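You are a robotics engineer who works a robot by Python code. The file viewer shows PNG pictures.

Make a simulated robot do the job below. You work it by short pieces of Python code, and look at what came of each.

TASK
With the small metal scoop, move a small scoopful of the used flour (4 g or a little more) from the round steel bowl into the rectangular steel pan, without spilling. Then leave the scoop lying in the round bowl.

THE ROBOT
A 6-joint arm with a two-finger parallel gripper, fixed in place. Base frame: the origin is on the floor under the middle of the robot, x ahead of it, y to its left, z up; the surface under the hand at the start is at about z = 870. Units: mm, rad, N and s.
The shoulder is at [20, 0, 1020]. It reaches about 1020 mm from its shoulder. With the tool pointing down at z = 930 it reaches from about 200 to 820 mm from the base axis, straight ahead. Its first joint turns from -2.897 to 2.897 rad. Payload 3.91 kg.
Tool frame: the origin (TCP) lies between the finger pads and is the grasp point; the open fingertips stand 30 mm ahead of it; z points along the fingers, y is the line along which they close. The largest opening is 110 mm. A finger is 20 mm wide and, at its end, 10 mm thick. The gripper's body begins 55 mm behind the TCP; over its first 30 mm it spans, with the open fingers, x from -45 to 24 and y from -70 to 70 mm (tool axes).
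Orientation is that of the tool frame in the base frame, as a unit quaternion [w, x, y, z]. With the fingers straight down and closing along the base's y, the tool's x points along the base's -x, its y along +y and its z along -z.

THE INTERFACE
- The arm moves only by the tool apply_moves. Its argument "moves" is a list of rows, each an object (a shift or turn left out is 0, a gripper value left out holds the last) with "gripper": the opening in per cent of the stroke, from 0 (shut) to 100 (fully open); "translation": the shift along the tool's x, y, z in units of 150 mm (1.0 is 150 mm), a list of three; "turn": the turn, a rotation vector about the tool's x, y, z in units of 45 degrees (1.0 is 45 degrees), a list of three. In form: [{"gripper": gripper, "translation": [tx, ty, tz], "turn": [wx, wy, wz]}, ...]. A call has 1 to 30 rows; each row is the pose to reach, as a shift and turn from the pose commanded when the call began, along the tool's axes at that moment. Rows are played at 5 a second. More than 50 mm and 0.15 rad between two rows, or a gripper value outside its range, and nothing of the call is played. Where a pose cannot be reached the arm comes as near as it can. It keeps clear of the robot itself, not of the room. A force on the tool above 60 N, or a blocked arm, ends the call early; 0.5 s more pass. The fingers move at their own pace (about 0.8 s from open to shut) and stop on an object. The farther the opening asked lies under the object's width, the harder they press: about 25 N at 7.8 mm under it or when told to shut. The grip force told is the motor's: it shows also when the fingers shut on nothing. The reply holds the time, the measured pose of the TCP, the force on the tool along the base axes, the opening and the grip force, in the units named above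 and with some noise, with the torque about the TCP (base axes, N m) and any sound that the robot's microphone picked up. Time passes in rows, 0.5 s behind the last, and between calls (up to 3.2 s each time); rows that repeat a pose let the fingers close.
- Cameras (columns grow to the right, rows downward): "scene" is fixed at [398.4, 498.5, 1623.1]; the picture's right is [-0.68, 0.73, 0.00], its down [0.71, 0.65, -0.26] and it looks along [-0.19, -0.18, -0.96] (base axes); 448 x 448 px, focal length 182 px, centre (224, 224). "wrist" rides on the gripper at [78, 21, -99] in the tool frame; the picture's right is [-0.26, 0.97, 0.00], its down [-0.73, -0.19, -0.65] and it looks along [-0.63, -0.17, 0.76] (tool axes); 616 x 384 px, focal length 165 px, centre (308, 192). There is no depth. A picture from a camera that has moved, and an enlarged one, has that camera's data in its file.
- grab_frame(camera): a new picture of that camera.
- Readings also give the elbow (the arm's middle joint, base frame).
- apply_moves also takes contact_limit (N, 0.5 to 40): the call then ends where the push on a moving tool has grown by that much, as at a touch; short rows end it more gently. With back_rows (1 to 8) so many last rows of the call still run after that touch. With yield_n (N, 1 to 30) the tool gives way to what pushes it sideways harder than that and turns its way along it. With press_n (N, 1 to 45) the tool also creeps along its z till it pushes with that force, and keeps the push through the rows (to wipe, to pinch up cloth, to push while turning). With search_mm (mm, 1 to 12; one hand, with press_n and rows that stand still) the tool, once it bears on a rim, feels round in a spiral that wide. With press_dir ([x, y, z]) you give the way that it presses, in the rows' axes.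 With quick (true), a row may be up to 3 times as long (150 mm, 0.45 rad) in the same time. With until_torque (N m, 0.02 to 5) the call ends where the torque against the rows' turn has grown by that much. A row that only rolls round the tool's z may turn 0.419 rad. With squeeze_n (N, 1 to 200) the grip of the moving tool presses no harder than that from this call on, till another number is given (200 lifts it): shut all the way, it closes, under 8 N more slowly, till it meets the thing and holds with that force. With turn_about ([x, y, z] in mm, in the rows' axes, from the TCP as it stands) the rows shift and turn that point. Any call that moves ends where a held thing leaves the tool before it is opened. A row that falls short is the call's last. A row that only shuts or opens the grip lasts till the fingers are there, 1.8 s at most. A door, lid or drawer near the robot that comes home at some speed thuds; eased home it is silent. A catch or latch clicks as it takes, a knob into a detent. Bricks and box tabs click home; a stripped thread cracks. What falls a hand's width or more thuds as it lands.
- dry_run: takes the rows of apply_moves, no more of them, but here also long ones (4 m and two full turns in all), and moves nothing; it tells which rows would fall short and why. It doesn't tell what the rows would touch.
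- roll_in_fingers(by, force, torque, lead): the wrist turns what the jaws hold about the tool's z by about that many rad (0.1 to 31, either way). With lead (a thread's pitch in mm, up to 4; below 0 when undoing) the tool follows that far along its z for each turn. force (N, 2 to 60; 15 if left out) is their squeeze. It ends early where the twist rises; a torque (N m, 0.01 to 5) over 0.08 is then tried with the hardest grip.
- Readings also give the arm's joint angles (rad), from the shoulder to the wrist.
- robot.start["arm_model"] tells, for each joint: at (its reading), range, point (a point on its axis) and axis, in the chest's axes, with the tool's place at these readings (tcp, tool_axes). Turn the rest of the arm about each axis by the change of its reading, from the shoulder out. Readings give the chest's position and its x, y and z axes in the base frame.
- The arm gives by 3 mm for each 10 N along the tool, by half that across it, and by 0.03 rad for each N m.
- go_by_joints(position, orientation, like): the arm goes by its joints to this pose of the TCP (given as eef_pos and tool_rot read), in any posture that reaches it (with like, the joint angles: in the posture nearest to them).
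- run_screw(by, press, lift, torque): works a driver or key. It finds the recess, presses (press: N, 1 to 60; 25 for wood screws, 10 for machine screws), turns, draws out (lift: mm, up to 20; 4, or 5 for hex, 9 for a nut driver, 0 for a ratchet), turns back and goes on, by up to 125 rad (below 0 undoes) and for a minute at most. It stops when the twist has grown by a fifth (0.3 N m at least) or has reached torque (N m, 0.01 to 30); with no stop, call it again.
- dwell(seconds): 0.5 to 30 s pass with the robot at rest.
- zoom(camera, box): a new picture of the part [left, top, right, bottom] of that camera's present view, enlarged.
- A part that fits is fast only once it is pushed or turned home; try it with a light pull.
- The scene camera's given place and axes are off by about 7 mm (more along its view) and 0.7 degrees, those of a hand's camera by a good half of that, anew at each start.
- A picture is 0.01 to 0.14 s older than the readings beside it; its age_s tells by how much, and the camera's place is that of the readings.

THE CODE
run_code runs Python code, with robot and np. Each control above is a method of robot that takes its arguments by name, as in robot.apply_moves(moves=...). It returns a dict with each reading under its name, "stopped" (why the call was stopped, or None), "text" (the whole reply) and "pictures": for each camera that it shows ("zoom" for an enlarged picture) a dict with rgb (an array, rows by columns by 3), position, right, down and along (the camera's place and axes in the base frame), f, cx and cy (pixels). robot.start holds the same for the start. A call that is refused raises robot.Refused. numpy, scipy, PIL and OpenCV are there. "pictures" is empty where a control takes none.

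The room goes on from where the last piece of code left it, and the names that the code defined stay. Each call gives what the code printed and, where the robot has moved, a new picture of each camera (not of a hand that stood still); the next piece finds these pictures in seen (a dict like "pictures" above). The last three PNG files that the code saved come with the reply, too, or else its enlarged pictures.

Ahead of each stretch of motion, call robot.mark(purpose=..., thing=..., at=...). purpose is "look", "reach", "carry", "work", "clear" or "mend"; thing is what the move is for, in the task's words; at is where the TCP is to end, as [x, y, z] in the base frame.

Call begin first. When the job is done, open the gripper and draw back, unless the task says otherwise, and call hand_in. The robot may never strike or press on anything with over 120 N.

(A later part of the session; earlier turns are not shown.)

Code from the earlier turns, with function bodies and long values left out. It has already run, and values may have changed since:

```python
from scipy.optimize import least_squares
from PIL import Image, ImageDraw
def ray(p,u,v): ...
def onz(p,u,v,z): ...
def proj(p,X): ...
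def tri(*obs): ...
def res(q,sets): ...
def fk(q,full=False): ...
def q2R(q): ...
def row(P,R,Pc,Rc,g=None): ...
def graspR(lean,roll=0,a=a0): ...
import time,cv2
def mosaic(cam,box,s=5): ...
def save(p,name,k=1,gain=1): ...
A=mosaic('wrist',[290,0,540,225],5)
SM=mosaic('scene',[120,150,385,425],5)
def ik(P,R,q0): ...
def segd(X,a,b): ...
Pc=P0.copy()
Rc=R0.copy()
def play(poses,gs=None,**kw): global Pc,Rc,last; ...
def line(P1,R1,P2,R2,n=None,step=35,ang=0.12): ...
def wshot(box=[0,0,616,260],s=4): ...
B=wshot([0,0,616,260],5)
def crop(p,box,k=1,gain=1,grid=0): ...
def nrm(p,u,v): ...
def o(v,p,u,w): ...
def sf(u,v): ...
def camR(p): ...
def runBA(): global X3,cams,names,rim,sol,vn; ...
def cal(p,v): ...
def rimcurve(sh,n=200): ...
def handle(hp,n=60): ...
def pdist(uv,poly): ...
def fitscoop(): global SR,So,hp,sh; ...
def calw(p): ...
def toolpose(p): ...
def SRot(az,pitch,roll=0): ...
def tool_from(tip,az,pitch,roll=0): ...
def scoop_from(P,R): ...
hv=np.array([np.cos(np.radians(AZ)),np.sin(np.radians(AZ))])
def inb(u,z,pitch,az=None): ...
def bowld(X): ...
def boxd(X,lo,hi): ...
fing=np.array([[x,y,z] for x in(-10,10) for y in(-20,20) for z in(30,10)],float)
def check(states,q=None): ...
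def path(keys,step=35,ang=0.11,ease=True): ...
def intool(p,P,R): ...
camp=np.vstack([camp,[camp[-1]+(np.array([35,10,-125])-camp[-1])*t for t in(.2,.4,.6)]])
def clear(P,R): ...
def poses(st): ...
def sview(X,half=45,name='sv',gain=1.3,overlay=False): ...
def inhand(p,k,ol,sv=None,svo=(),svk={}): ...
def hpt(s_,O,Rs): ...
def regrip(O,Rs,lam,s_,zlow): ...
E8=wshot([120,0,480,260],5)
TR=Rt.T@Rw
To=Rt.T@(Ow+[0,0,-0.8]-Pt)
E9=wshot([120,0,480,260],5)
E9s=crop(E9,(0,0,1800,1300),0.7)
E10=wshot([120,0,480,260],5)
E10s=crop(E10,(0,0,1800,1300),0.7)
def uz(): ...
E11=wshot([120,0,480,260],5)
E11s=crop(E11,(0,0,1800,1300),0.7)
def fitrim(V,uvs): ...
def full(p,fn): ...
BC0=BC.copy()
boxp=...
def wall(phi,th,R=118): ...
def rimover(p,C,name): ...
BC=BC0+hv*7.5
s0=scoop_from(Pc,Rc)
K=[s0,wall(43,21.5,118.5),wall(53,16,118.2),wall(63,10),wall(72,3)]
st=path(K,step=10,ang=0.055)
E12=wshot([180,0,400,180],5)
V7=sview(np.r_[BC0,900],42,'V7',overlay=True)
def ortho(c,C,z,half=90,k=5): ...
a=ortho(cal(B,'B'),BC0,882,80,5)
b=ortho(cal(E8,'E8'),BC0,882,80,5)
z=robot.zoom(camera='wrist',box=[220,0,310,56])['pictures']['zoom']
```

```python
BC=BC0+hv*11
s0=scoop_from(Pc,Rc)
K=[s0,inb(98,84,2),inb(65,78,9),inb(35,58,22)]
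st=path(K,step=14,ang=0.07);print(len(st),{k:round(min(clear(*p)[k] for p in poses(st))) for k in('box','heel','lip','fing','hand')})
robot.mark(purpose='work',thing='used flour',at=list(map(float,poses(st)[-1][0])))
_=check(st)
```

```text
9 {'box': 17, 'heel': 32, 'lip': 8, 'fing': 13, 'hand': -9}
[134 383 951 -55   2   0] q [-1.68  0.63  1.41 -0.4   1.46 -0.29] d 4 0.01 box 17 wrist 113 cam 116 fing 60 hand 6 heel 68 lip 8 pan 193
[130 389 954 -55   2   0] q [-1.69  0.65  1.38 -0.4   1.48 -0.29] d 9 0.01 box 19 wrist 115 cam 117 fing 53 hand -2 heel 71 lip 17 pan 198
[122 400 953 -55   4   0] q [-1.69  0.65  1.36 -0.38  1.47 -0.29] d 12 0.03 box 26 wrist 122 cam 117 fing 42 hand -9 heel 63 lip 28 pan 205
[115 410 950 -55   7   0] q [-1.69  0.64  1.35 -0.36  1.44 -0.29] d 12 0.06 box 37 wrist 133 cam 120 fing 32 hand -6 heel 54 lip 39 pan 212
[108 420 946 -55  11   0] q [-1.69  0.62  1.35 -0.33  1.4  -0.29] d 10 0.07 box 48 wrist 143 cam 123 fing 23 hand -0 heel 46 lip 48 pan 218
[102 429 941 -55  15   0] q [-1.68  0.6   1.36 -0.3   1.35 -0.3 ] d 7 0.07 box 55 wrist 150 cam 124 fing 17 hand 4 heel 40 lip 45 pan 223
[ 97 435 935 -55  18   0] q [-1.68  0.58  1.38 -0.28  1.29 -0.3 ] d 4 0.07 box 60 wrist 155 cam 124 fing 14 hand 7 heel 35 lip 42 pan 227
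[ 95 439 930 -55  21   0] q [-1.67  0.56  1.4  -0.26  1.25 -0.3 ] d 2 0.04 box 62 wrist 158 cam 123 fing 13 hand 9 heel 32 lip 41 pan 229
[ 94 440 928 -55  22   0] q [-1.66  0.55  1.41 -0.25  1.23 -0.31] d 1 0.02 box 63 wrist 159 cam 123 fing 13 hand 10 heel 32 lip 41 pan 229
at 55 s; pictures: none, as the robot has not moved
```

```python
K=[s0,inb(104,89,5),inb(86,94,9),inb(58,80,16),inb(35,57,23)]
st=path(K,step=14,ang=0.07);cl={k:round(min(clear(*p)[k] for p in poses(st))) for k in('box','heel','lip','fing','hand')};print(len(st),cl)
if min(cl['hand'],cl['fing'],cl['box'])>=7:
    robot.mark(purpose='work',thing='used flour',at=list(map(float,poses(st)[-1][0])))
    r=play(poses(st));uz()
    E13=wshot([180,0,400,180],5);save(E13,'E13',1,1.3)
    V8=sview(np.r_[BC0,900],42,'V8',overlay=True)
    V8b=sview(np.array([100,430,905.]),20,'V8b',1.6)
```

```text
10 {'box': 21, 'heel': 33, 'lip': 6, 'fing': 14, 'hand': 10}
clock: 57.7
eef_pos: [16.5, 546.1, 1018.8]
tool_rot: [-0.059, 0.851, -0.513, 0.095]
wrist_force: [-0.1, 0.0, -1.7]
torque: [0.05, 0.02, -0.01]
grip_width: 16.7
grasp_force: 24.9
joint angles: [-1.66, 0.534, 0.0, 1.421, -0.239, 1.211, -0.311]
elbow: [2.6, 188.3, 1398.1]
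joints allow a turn about the tool's z of: [3.316, -2.618]
chest position: [-0.5, -0.1, 1020.3]
chest axes: [[1.0, 0.0, 0.0], [0.0, 1.0, -0.0001], [0.0, 0.0001, 1.0]]
err [-0.33  0.06  1.42] [ 0.07  0.07 -0.04]
u,z,pitch 34.4 56.6 23.1 [ 93.41 440.69 926.61 -55.09  23.08  -0.14]
at 58 s; pictures: scene, wrist, E13.png, V8.png, V8b.png
```

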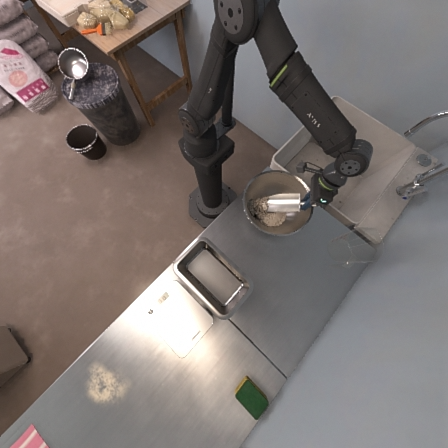

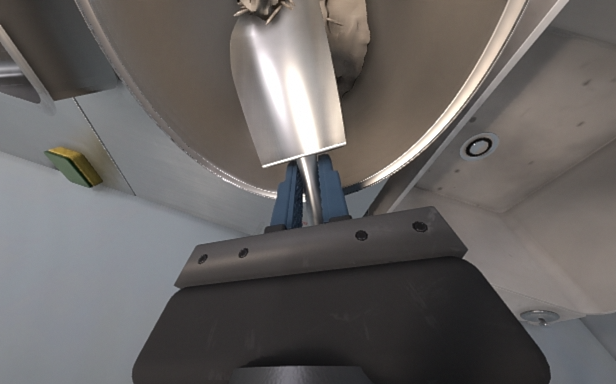

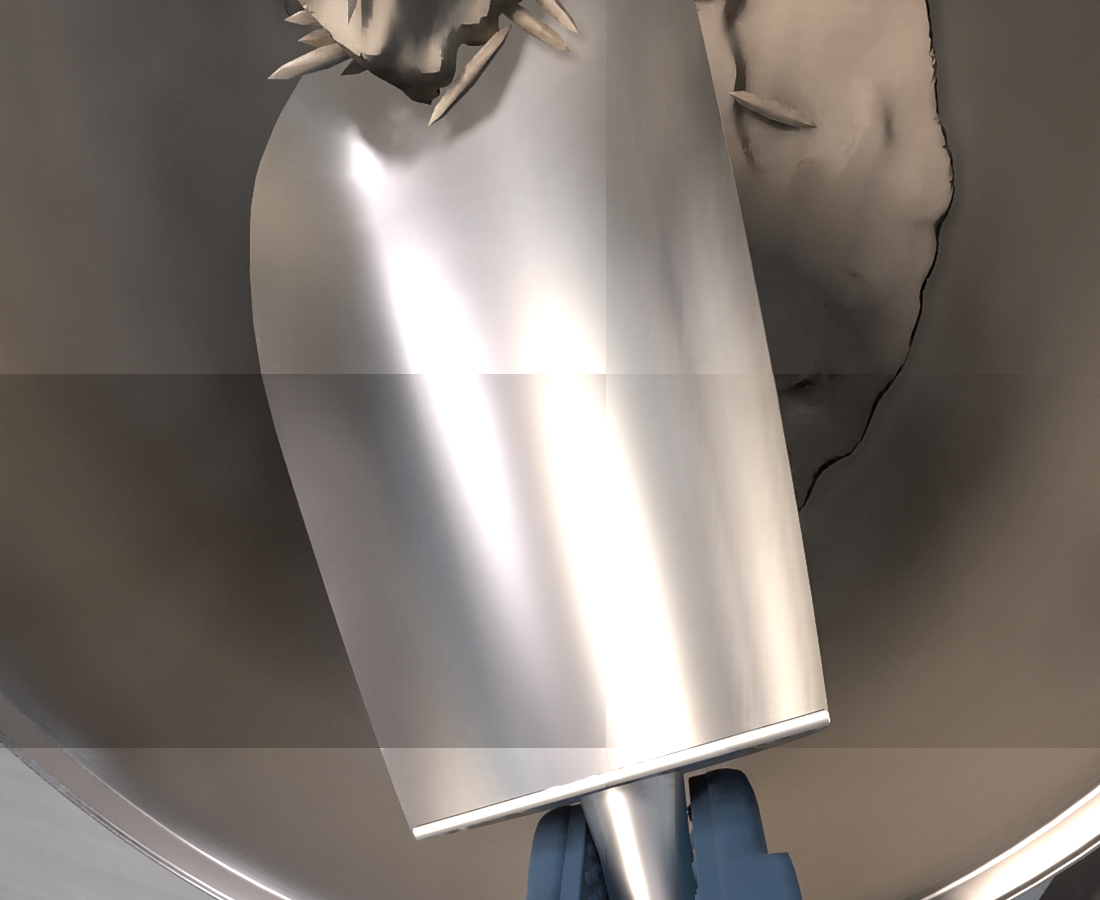

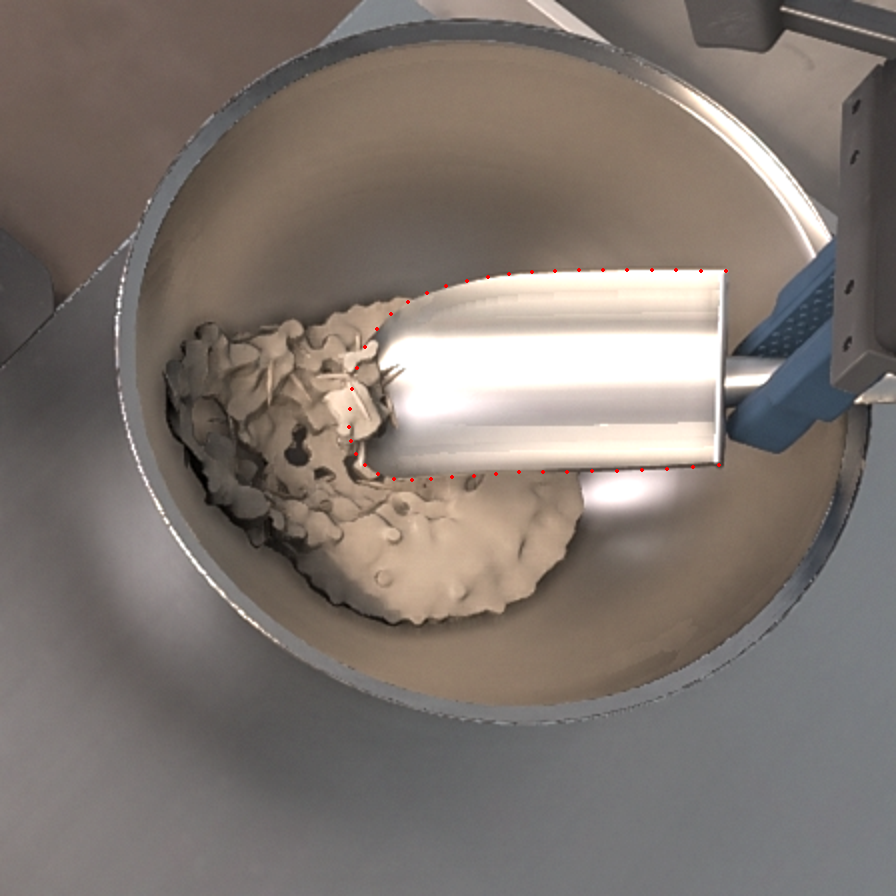

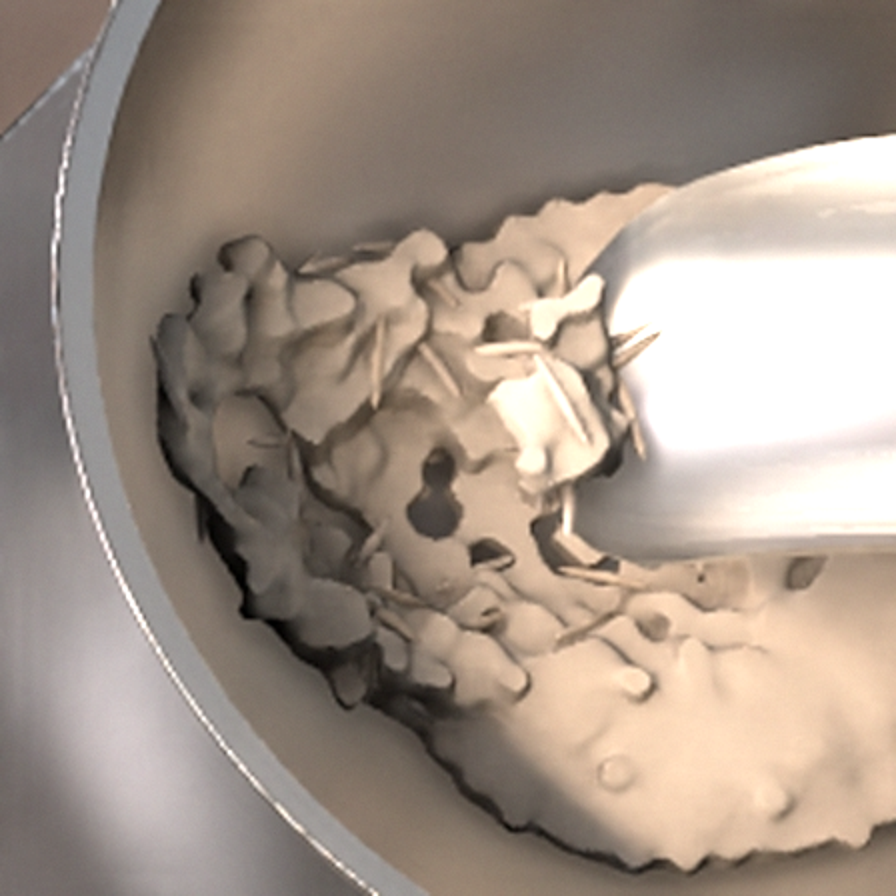

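```python
lv=np.array([-hv[1],hv[0]])
def onbowl(c,u,v,t):
    o_,d=ray(c,u,v);Cc=np.r_[BC,985];b=(o_-Cc)@d;X=o_+d*(-b+np.sqrt(b*b-((o_-Cc)@(o_-Cc)-(120-t)**2)))
    if X[2]<872+t:X=onz(c,u,v,872+t)
    return np.array([(X[:2]-BC)@hv,(X[:2]-BC)@lv,X[2]-870])
for n,uv,t in [('lump',(350,340),14),('lump low edge',(425,340),8),('lump left',(310,435),12),('lump right',(420,245),10),('hole',(435,510),0),('thin',(245,430),4),('far',(165,370),5),('far right',(245,250),6),('left ridge',(280,560),12),('left ridge2',(335,610),12),('left3',(450,660),14)]:
    print(n,onbowl(V8b,*uv,t))
im=Image.fromarray(V8b['rgb']);d=ImageDraw.Draw(im)
for u_ in range(30,111,10):
    for l_ in range(-40,41,20):
        rr=np.hypot(u_,l_)
        if rr<118:
            a,b=proj(V8b,np.r_[BC+hv*u_+lv*l_,max(872,985-np.sqrt(120**2-rr**2))]);d.ellipse([a-2,b-2,a+2,b+2],fill='red' if l_ else 'blue');d.text((a,b),f'{u_}',fill='blue') if l_==0 else None
im.save('grid.png')
```

```text
lump [ 67.57 -19.21  35.62]
lump low edge [ 51.32 -28.04  19.48]
lump left [73.11  0.5  35.51]
lump right [ 55.57 -42.51  30.12]
hole [43.85 -0.32  3.3 ]
thin [85.19  1.52 36.28]
far [103.49   3.51  64.97]
far right [ 90.3  -27.54  51.1 ]
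left ridge [77.39 29.15 45.54]
left ridge2 [65.36 33.88 35.98]
left3 [41.89 36.68 24.8 ]
at 58 s; pictures: grid.png
```

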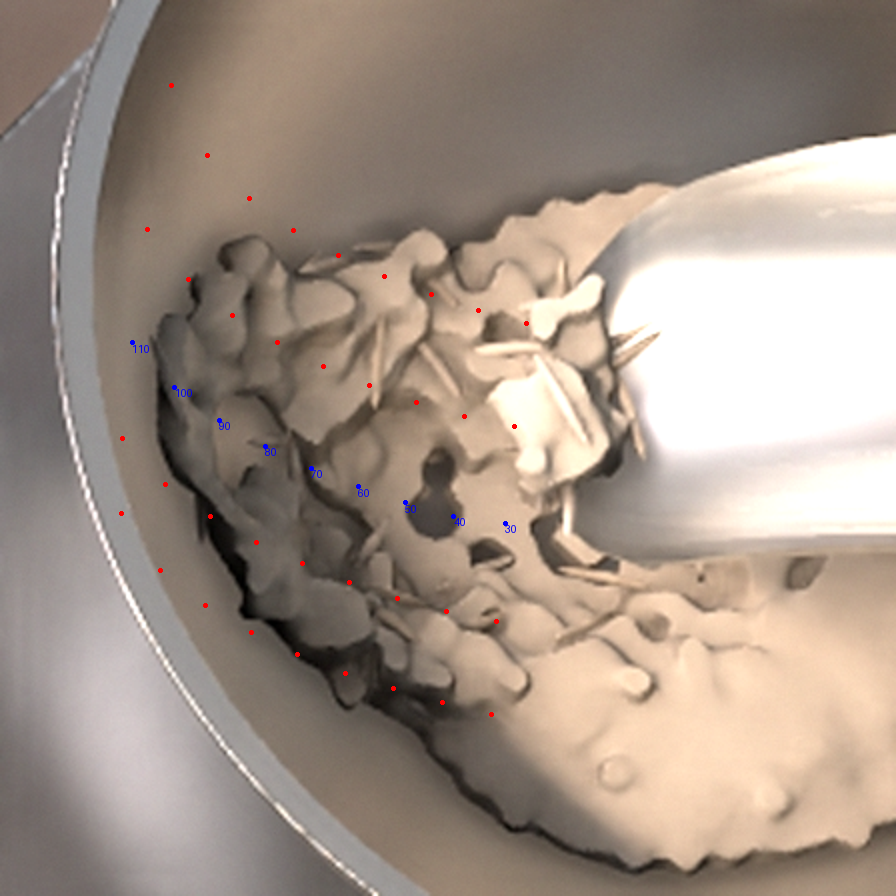

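```python
s0=scoop_from(Pc,Rc)
AZ=-64;hv=np.array([np.cos(np.radians(AZ)),np.sin(np.radians(AZ))])
K=[s0,inb(32,36,28.5),inb(42,22,31),inb(58,12.5,32),wall(36,34,119),wall(46,34,119),wall(56,31,119),wall(65,25,119),wall(73,16,119)]
st=path(K,step=9,ang=0.055);cl={k:round(min(clear(*p)[k] for p in poses(st))) for k in('box','heel','lip','fing','hand')};print(len(st),cl)
if min(cl['hand'],cl['fing'],cl['box'])>=6:
    robot.mark(purpose='work',thing='used flour',at=list(map(float,poses(st)[-1][0])))
    r=play(poses(st),contact_limit=5);uz()
    E14=wshot([180,0,400,180],5);save(E14,'E14',1,1.3)
    V9=sview(np.r_[BC0,900],42,'V9',overlay=True)
    V9b=sview(st[-1][:3]-np.r_[hv*15,0],16,'V9b',1.5)
```

```text
22 {'box': 42, 'heel': 32, 'lip': 0, 'fing': 14, 'hand': 8}
clock: 64.0
eef_pos: [58.6, 492.7, 1023.7]
tool_rot: [-0.022, 0.807, -0.57, 0.154]
wrist_force: [0.1, -0.1, -1.3]
torque: [0.07, 0.08, 0.01]
grip_width: 16.7
grasp_force: 24.8
joint angles: [-1.604, 0.476, 0.0, 1.506, -0.281, 1.323, -0.218]
elbow: [16.1, 166.1, 1404.1]
joints allow a turn about the tool's z of: [3.142, -2.793]
chest position: [-0.5, -0.1, 1020.3]
chest axes: [[1.0, 0.0, 0.0], [0.0, 1.0, -0.0001], [0.0, 0.0001, 1.0]]
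err [-1.13  0.49 -0.28] [-0.06 -0.05 -0.01]
u,z,pitch 114.0 80.5 16.0 [123.58 366.4  950.53 -63.92  16.01   0.07]
at 65 s; pictures: scene, wrist, E14.png, V9.png, V9b.png
```

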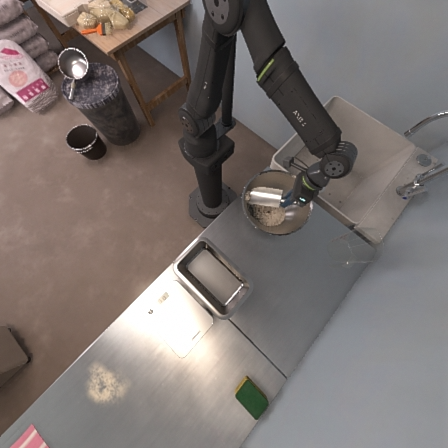

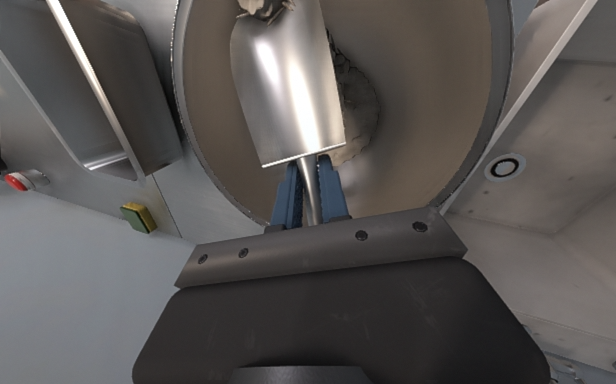

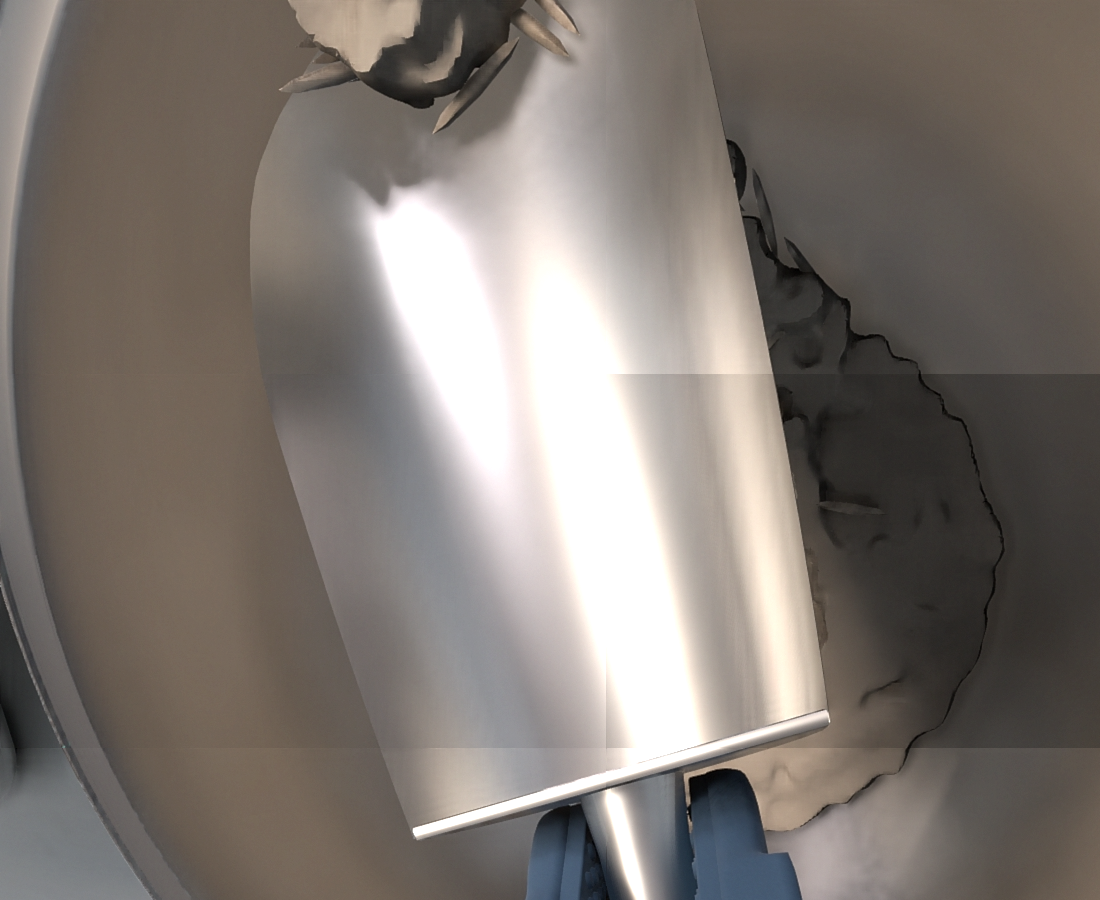

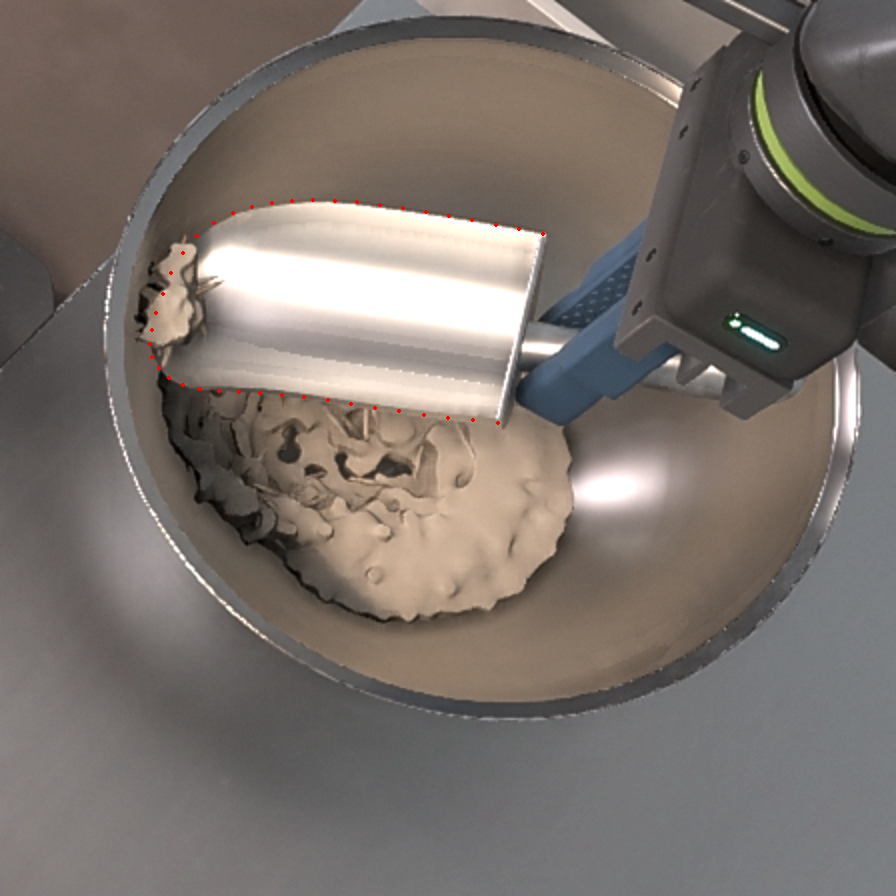

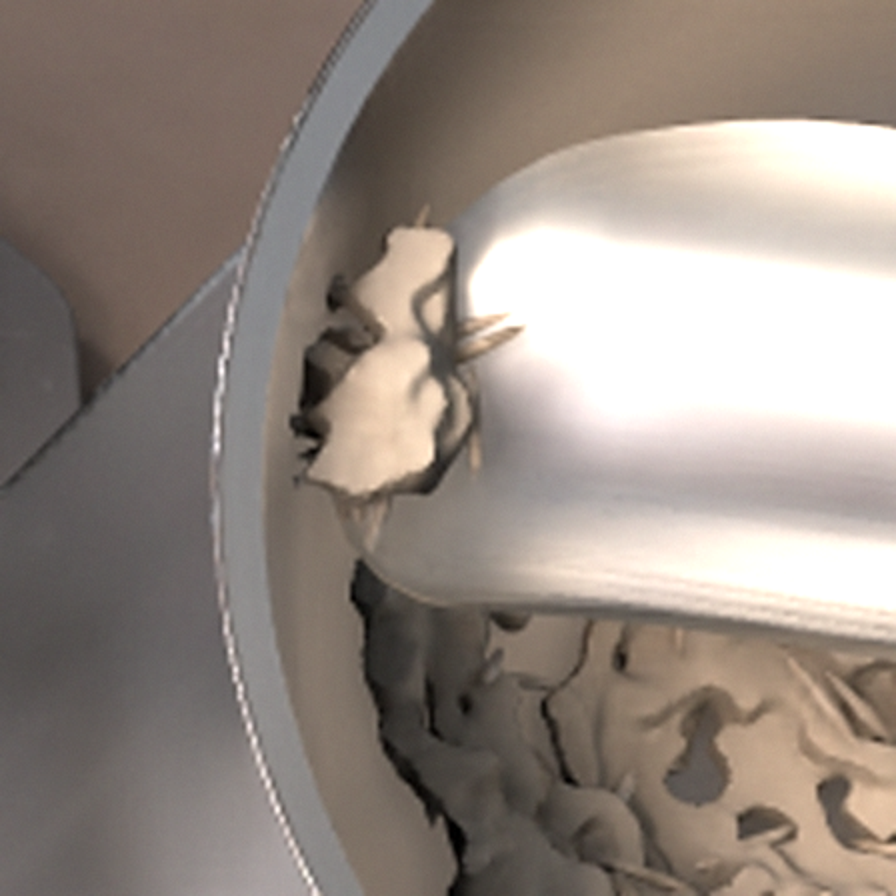

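```python
c9,e9=fitrim(V9,[(455,14),(300,47),(165,152),(103,325),(138,485),(250,630),(390,702),(520,719),(670,689),(808,578)]);print(c9,e9)
BC=c9+(BC0-np.array([68.65,476.68]))*.7;print(BC,BC-BC0)
s0=scoop_from(Pc,Rc)
K=[s0,inb(108,90,9),inb(97,118,0),inb(88,155,-9),inb(85,186,-16,-61)]
st=path(K,step=13,ang=0.06);cl={k:round(min(clear(*p)[k] for p in poses(st))) for k in('box','heel','lip','fing','hand')};print(len(st),cl)
_=check(st[-1:])
if min(cl['hand'],cl['fing'],cl['box'])>=8:
    robot.mark(purpose='carry',thing='used flour',at=list(map(float,poses(st)[-1][0])))
    r=play(poses(st));uz()
    E15=wshot([180,0,400,180],5);save(E15,'E15',1,1.3)
    V10=sview(np.r_[BC0,950]+[20,-20,0],48,'V10',overlay=True)
    V10b=sview(st[-1][:3]-np.r_[hv*15,0],16,'V10b',1.5)
```

```text
[ 75.86 465.42] 1.8278493555450837
[ 75.09 466.36] [  7.54 -11.66]
12 {'box': 45, 'heel': 59, 'lip': 3, 'fing': 50, 'hand': 11}
[ 112  390 1056  -61  -16    0] q [-1.71  0.78  1.12 -0.47  1.93 -0.32] d 48 0.56 box 58 wrist 149 cam 162 fing 55 hand 19 heel 75 lip 72 pan 234
clock: 67.2
eef_pos: [33.8, 527.4, 1044.9]
tool_rot: [0.097, 0.777, -0.486, 0.389]
wrist_force: [0.0, 0.0, -1.3]
torque: [0.06, 0.04, -0.01]
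grip_width: 16.7
grasp_force: 25.2
joint angles: [-1.714, 0.777, 0.0, 1.119, -0.475, 1.925, -0.318]
elbow: [-21.3, 269.5, 1339.5]
joints allow a turn about the tool's z of: [3.316, -2.618]
chest position: [-0.6, -0.2, 1020.3]
chest axes: [[1.0, -0.0001, 0.0001], [0.0001, 1.0, 0.0], [-0.0001, 0.0, 1.0]]
err [0.52 0.   0.98] [ 0.19 -0.09  0.29]
u,z,pitch 85.8 186.2 -15.8 [ 113.12  389.44 1056.22  -60.9   -15.81    0.09]
at 69 s; pictures: scene, wrist, E15.png, V10.png, V10b.png
```

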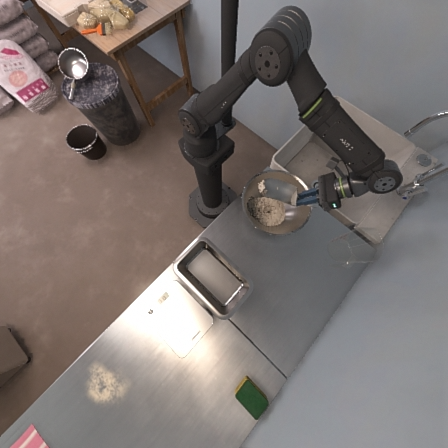

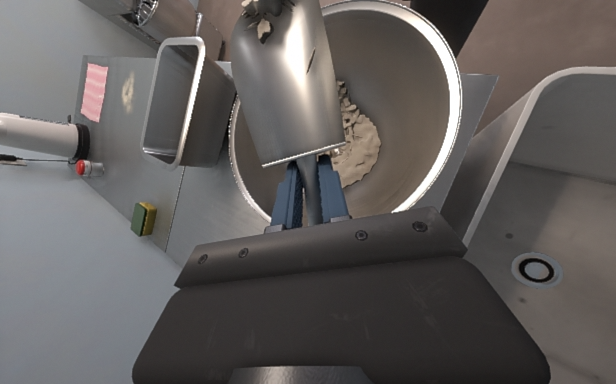

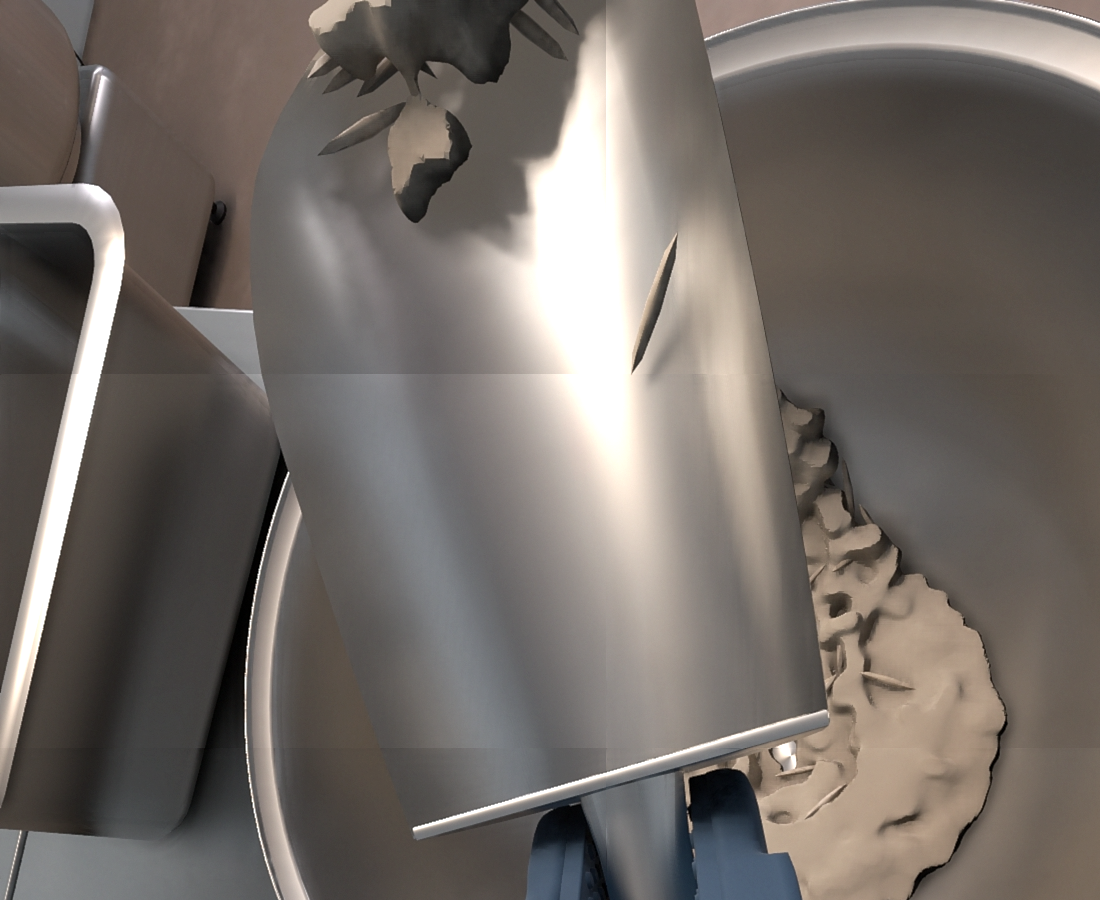

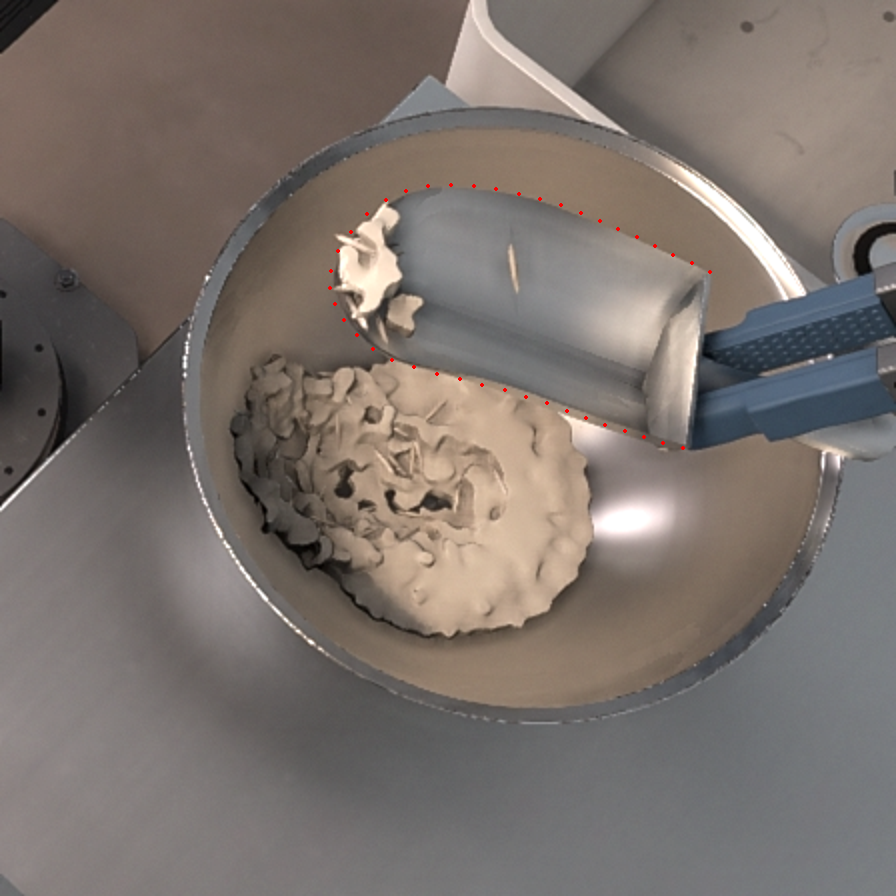

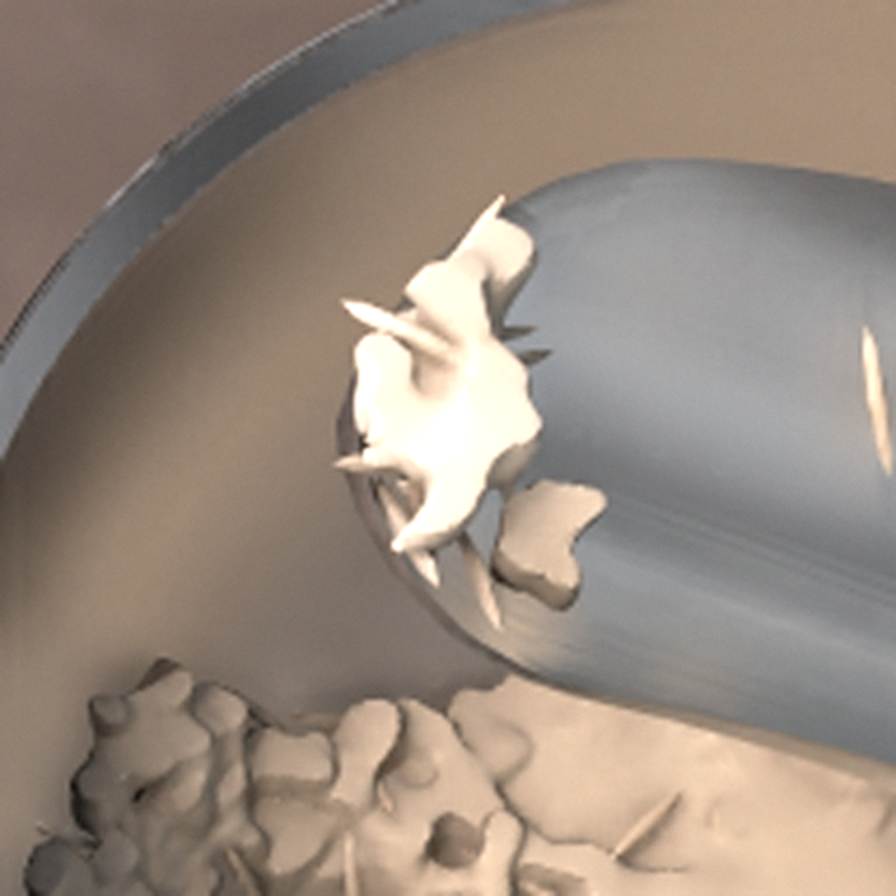

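```python
z=robot.zoom(camera='wrist',box=[228,0,330,76])['pictures']['zoom'];Wz=calw(crop(z,(0,0,616,384),2,1.7));save(Wz,'wz')
Pt,Rt=toolpose(z);Ow=Pt+Rt@To;Rw=Rt@TR
def ins(X): return Rw.T@(X[0]-Ow),X[1]
cw=calw(E15)
print('stick',ins(tri((V10b,867,328),(cw,677,234))),ins(tri((V10b,889,474),(cw,632,373))))
print('stick2',ins(tri((V10b,500,628),(cw,319,154))),'stick3',ins(tri((V10b,552,352),(cw,565,58))),'stick4',ins(tri((V10b,437,586),(cw,324,92))))
print('piece',ins(tri((V10b,548,543),(cw,427,158))))
V10c=sview(st[-1][:3]-np.r_[hv*15,0],9,'V10c',0.9)
V10d=sview(np.r_[BC+hv*15,885],24,'V10d',1.4)
```

```text
stick (array([ 71.69, -26.67, -15.86]), [0.2, 0.2]) (array([ 61.39, -13.71, -23.55]), [0.1, 0.1])
stick2 (array([109.43,  27.3 , -17.51]), [0.0, 0.0]) stick3 (array([106.75, -14.1 , -25.55]), [0.2, 0.2]) stick4 (array([117.62,  24.18, -18.98]), [0.1, 0.1])
piece (array([103.66,  11.43, -22.8 ]), [0.4, 0.4])
at 69 s; pictures: wz.png, V10c.png, V10d.png
```

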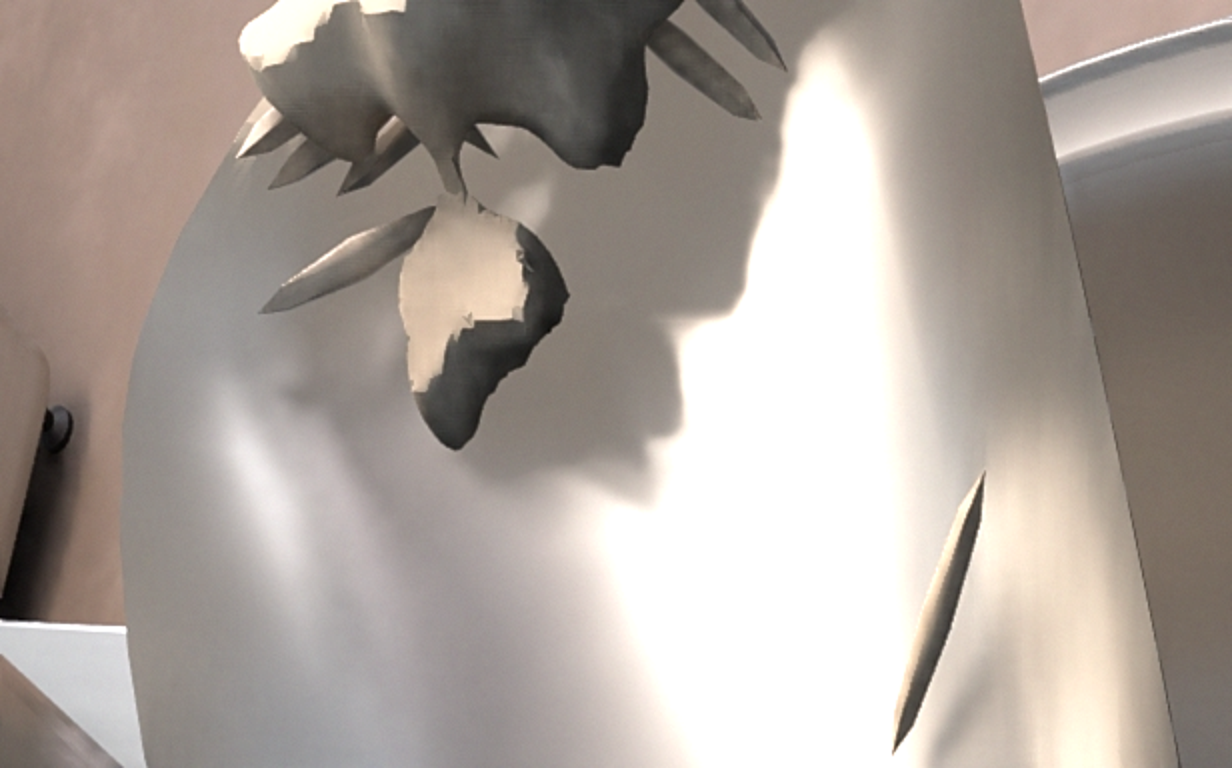

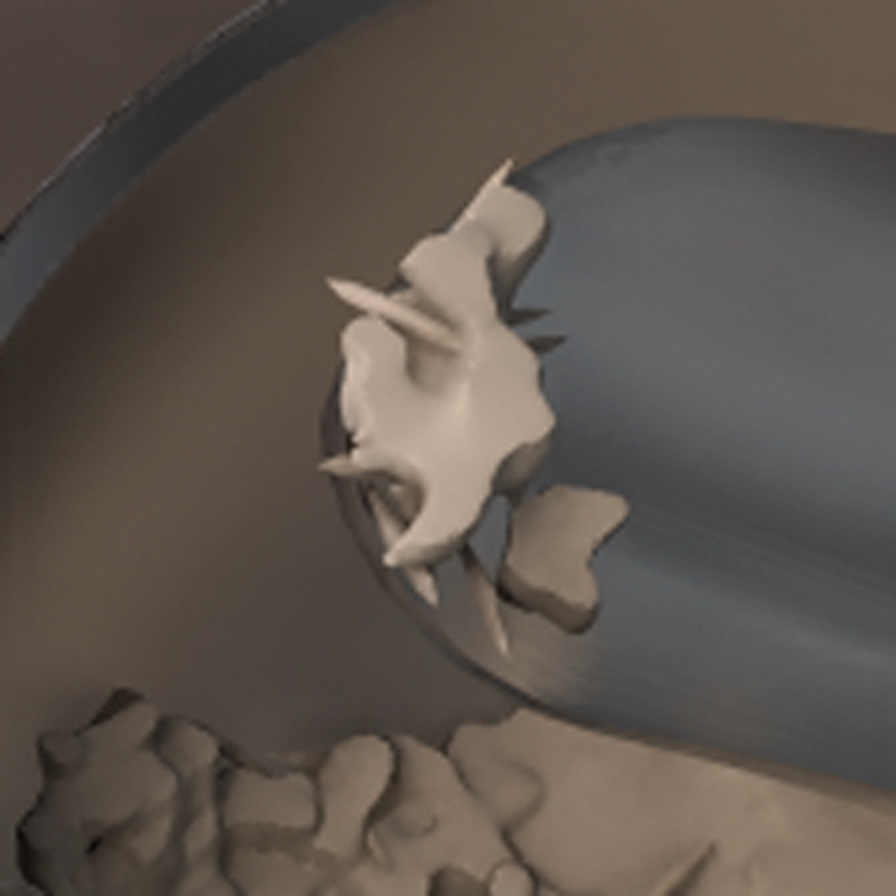

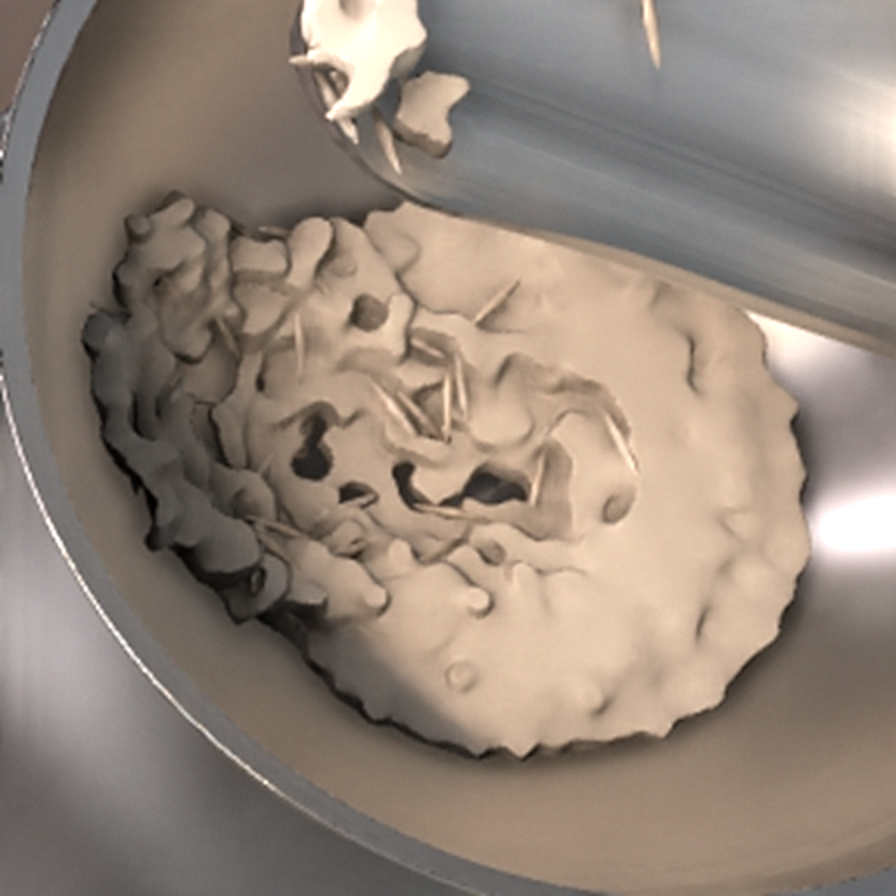

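```python
def rrect(cx,cy,a,b,rad,z,n=8):
    P=[]
    for k,(sx,sy) in enumerate([(1,1),(-1,1),(-1,-1),(1,-1)]):
        for t in np.linspace(k*np.pi/2,(k+1)*np.pi/2,n):P.append([cx+sx*(a-rad)+rad*np.cos(t),cy+sy*(b-rad)+rad*np.sin(t),z])
    return np.array(P+[P[0]])
pin=[(cal(SM,'S'),[(340,505),(400,456),(530,550),(645,680),(595,760),(520,826),(400,712),(285,590)]),
(cal(B,'B'),[(2*u,2*v) for u,v in[(330,95),(236,120),(370,285),(510,436),(570,430),(626,415),(545,240),(420,79)]]),
(cal(A,'A'),[(245,850),(330,803),(600,748),(693,755),(680,820),(400,976),(275,992),(255,920)])]
s=least_squares(lambda x:[pdist(np.array(uv,float),proj(c,rrect(*x))) for c,uvs in pin for uv in uvs],[428,473,68,118,20,970]);print(s.x,np.abs(s.fun).max());PAN=s.x
def dens(P,k=12): return np.vstack([P[:-1]+(P[1:]-P[:-1])*t for t in np.arange(k)/k])
panP=np.vstack([dens(rrect(PAN[0],PAN[1],PAN[2]+e,PAN[3]+e,PAN[4]+max(e,0),z)) for e,z in[(13,PAN[5]),(0,PAN[5]),(-2,945),(-4,925),(-6,905),(-8,885)]])
from scipy.spatial import cKDTree
pt=cKDTree(panP)
def panclear(P,R):
    Rs=R@TR;O=P+R@To;hc,hr=handle(hp,12)
    tr=np.array([[x,38*np.sin(a),-35*np.cos(a)] for x in range(0,101,10) for a in np.linspace(-1.2,1.2,9)])
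    return min(pt.query(np.vstack([tr,rimcurve(sh,41)])@Rs.T+O)[0].min(),(pt.query(hc@Rs.T+O)[0]-hr).min(),pt.query(np.vstack([boxp,fing,camp])@R.T+P)[0].min())
s0=scoop_from(Pc,Rc)
Kc=[s0,[270,422,1056,-57,-16,0],[400,442,1046,-56,-14,0],[432,447,1020,-60,-5,0]]
stc=path(Kc,step=22,ang=0.06);q=check(stc[::3])
Kp=[stc[-1],[436,448,975,-70,17,0],[436,450,935,-75,35,0],[434,453,908,-77,52,0],[433,456,900,-78,68,0]]
stp=path(Kp,step=16,ang=0.085);q=check(stp[::3],q)
print(len(stc),len(stp),[round(panclear(*p)) for p in poses(np.vstack([stc,stp]))])
```

```text
[427.19 476.06  67.26 118.12  18.7  966.49] 7.709490280865056
[ 119  392 1056  -61  -16    0] q [-1.7   0.78  1.12 -0.48  1.92 -0.33] d 6 0.00 box 56 wrist 148 cam 162 fing 58 hand 19 heel 78 lip 71 pan 227
[ 174  404 1056  -59  -16    0] q [-1.63  0.78  1.11 -0.54  1.88 -0.42] d 52 0.03 box 53 wrist 140 cam 166 fing 44 hand 19 heel 52 lip 62 pan 179
[ 236  416 1056  -58  -16    0] q [-1.54  0.8   1.09 -0.61  1.83 -0.52] d 60 0.03 box 53 wrist 136 cam 168 fing 27 hand 19 heel 27 lip 59 pan 131
[ 299  427 1056  -57  -16    0] q [-1.45  0.83  1.03 -0.66  1.79 -0.62] d 61 0.01 box 56 wrist 138 cam 162 fing 28 hand 40 heel 35 lip 57 pan 94
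[ 361  436 1052  -56  -15    0] q [-1.36  0.87  0.96 -0.69  1.74 -0.71] d 62 0.02 box 57 wrist 146 cam 163 fing 81 hand 86 heel 78 lip 84 pan 60
[ 417  445 1037  -57  -11    0] q [-1.27  0.91  0.86 -0.67  1.69 -0.77] d 59 0.07 box 91 wrist 169 cam 179 fing 135 hand 139 heel 130 lip 131 pan 38
[ 432  447 1020  -60   -5    0] q [-1.22  0.92  0.81 -0.59  1.66 -0.77] d 22 0.12 box 114 wrist 190 cam 191 fing 156 hand 163 heel 148 lip 150 pan 35
[ 432  447 1017  -61   -4    0] q [-1.22  0.92  0.8  -0.57  1.66 -0.77] d 325 0.22 box 118 wrist 195 cam 193 fing 159 hand 166 heel 150 lip 152 pan 35
[435 447 994 -66   8   0] q [-1.15  0.89  0.8  -0.42  1.59 -0.71] d 21 0.22 box 146 wrist 226 cam 206 fing 178 hand 189 heel 166 lip 168 pan 22
[436 448 966 -71  21   0] q [-1.07  0.81  0.89 -0.25  1.42 -0.67] d 21 0.25 box 162 wrist 245 cam 211 fing 191 hand 201 heel 178 lip 178 pan 0
[436 450 935 -75  35   0] q [-0.98  0.71  1.06 -0.07  1.19 -0.69] d 24 0.25 box 167 wrist 250 cam 208 fing 198 hand 208 heel 183 lip 183 pan 0
[434 452 911 -77  49   0] q [-0.89  0.6   1.26  0.17  0.94 -0.82] d 29 0.25 box 167 wrist 248 cam 205 fing 201 hand 211 heel 186 lip 186 pan 0
[433 455 901 -78  63   0] q [-0.78  0.52  1.43  0.53  0.78 -1.12] d 34 0.25 box 173 wrist 253 cam 210 fing 204 hand 214 heel 190 lip 190 pan 0
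19 18 [232, 220, 202, 185, 168, 152, 137, 122, 108, 96, 85, 75, 65, 55, 47, 43, 40, 39, 38, 39, 41, 43, 46, 47, 43, 37, 32, 29, 27, 26, 25, 24, 23, 22, 22, 22, 22]
at 69 s; pictures: none, as the robot has not moved
```

```python
robot.mark(purpose='carry',thing='used flour',at=list(map(float,poses(stc)[-1][0])))
r=play(poses(stc))
V11=sview(np.array([280,450,900.]),70,'V11',1.2)
V11b=sview(stc[-1][:3]-np.r_[hv*20,0],15,'V11b',1.1)
```

```text
clock: 72.8
eef_pos: [351.0, 583.7, 1037.8]
tool_rot: [0.055, 0.803, -0.505, 0.312]
wrist_force: [-0.3, -0.5, -1.2]
torque: [0.07, 0.02, -0.03]
grip_width: 16.7
grasp_force: 25.2
joint angles: [-1.225, 0.927, 0.0, 0.806, -0.592, 1.669, -0.773]
elbow: [126.3, 299.3, 1292.6]
joints allow a turn about the tool's z of: [3.665, -2.094]
chest position: [-0.4, -0.2, 1020.3]
chest axes: [[1.0, 0.0, -0.0001], [0.0, 1.0, 0.0], [0.0001, 0.0, 1.0]]
err [ 0.16  1.2  -0.6 ] [-0.19 -0.06  0.05]
at 73 s; pictures: scene, wrist, V11.png, V11b.png
```

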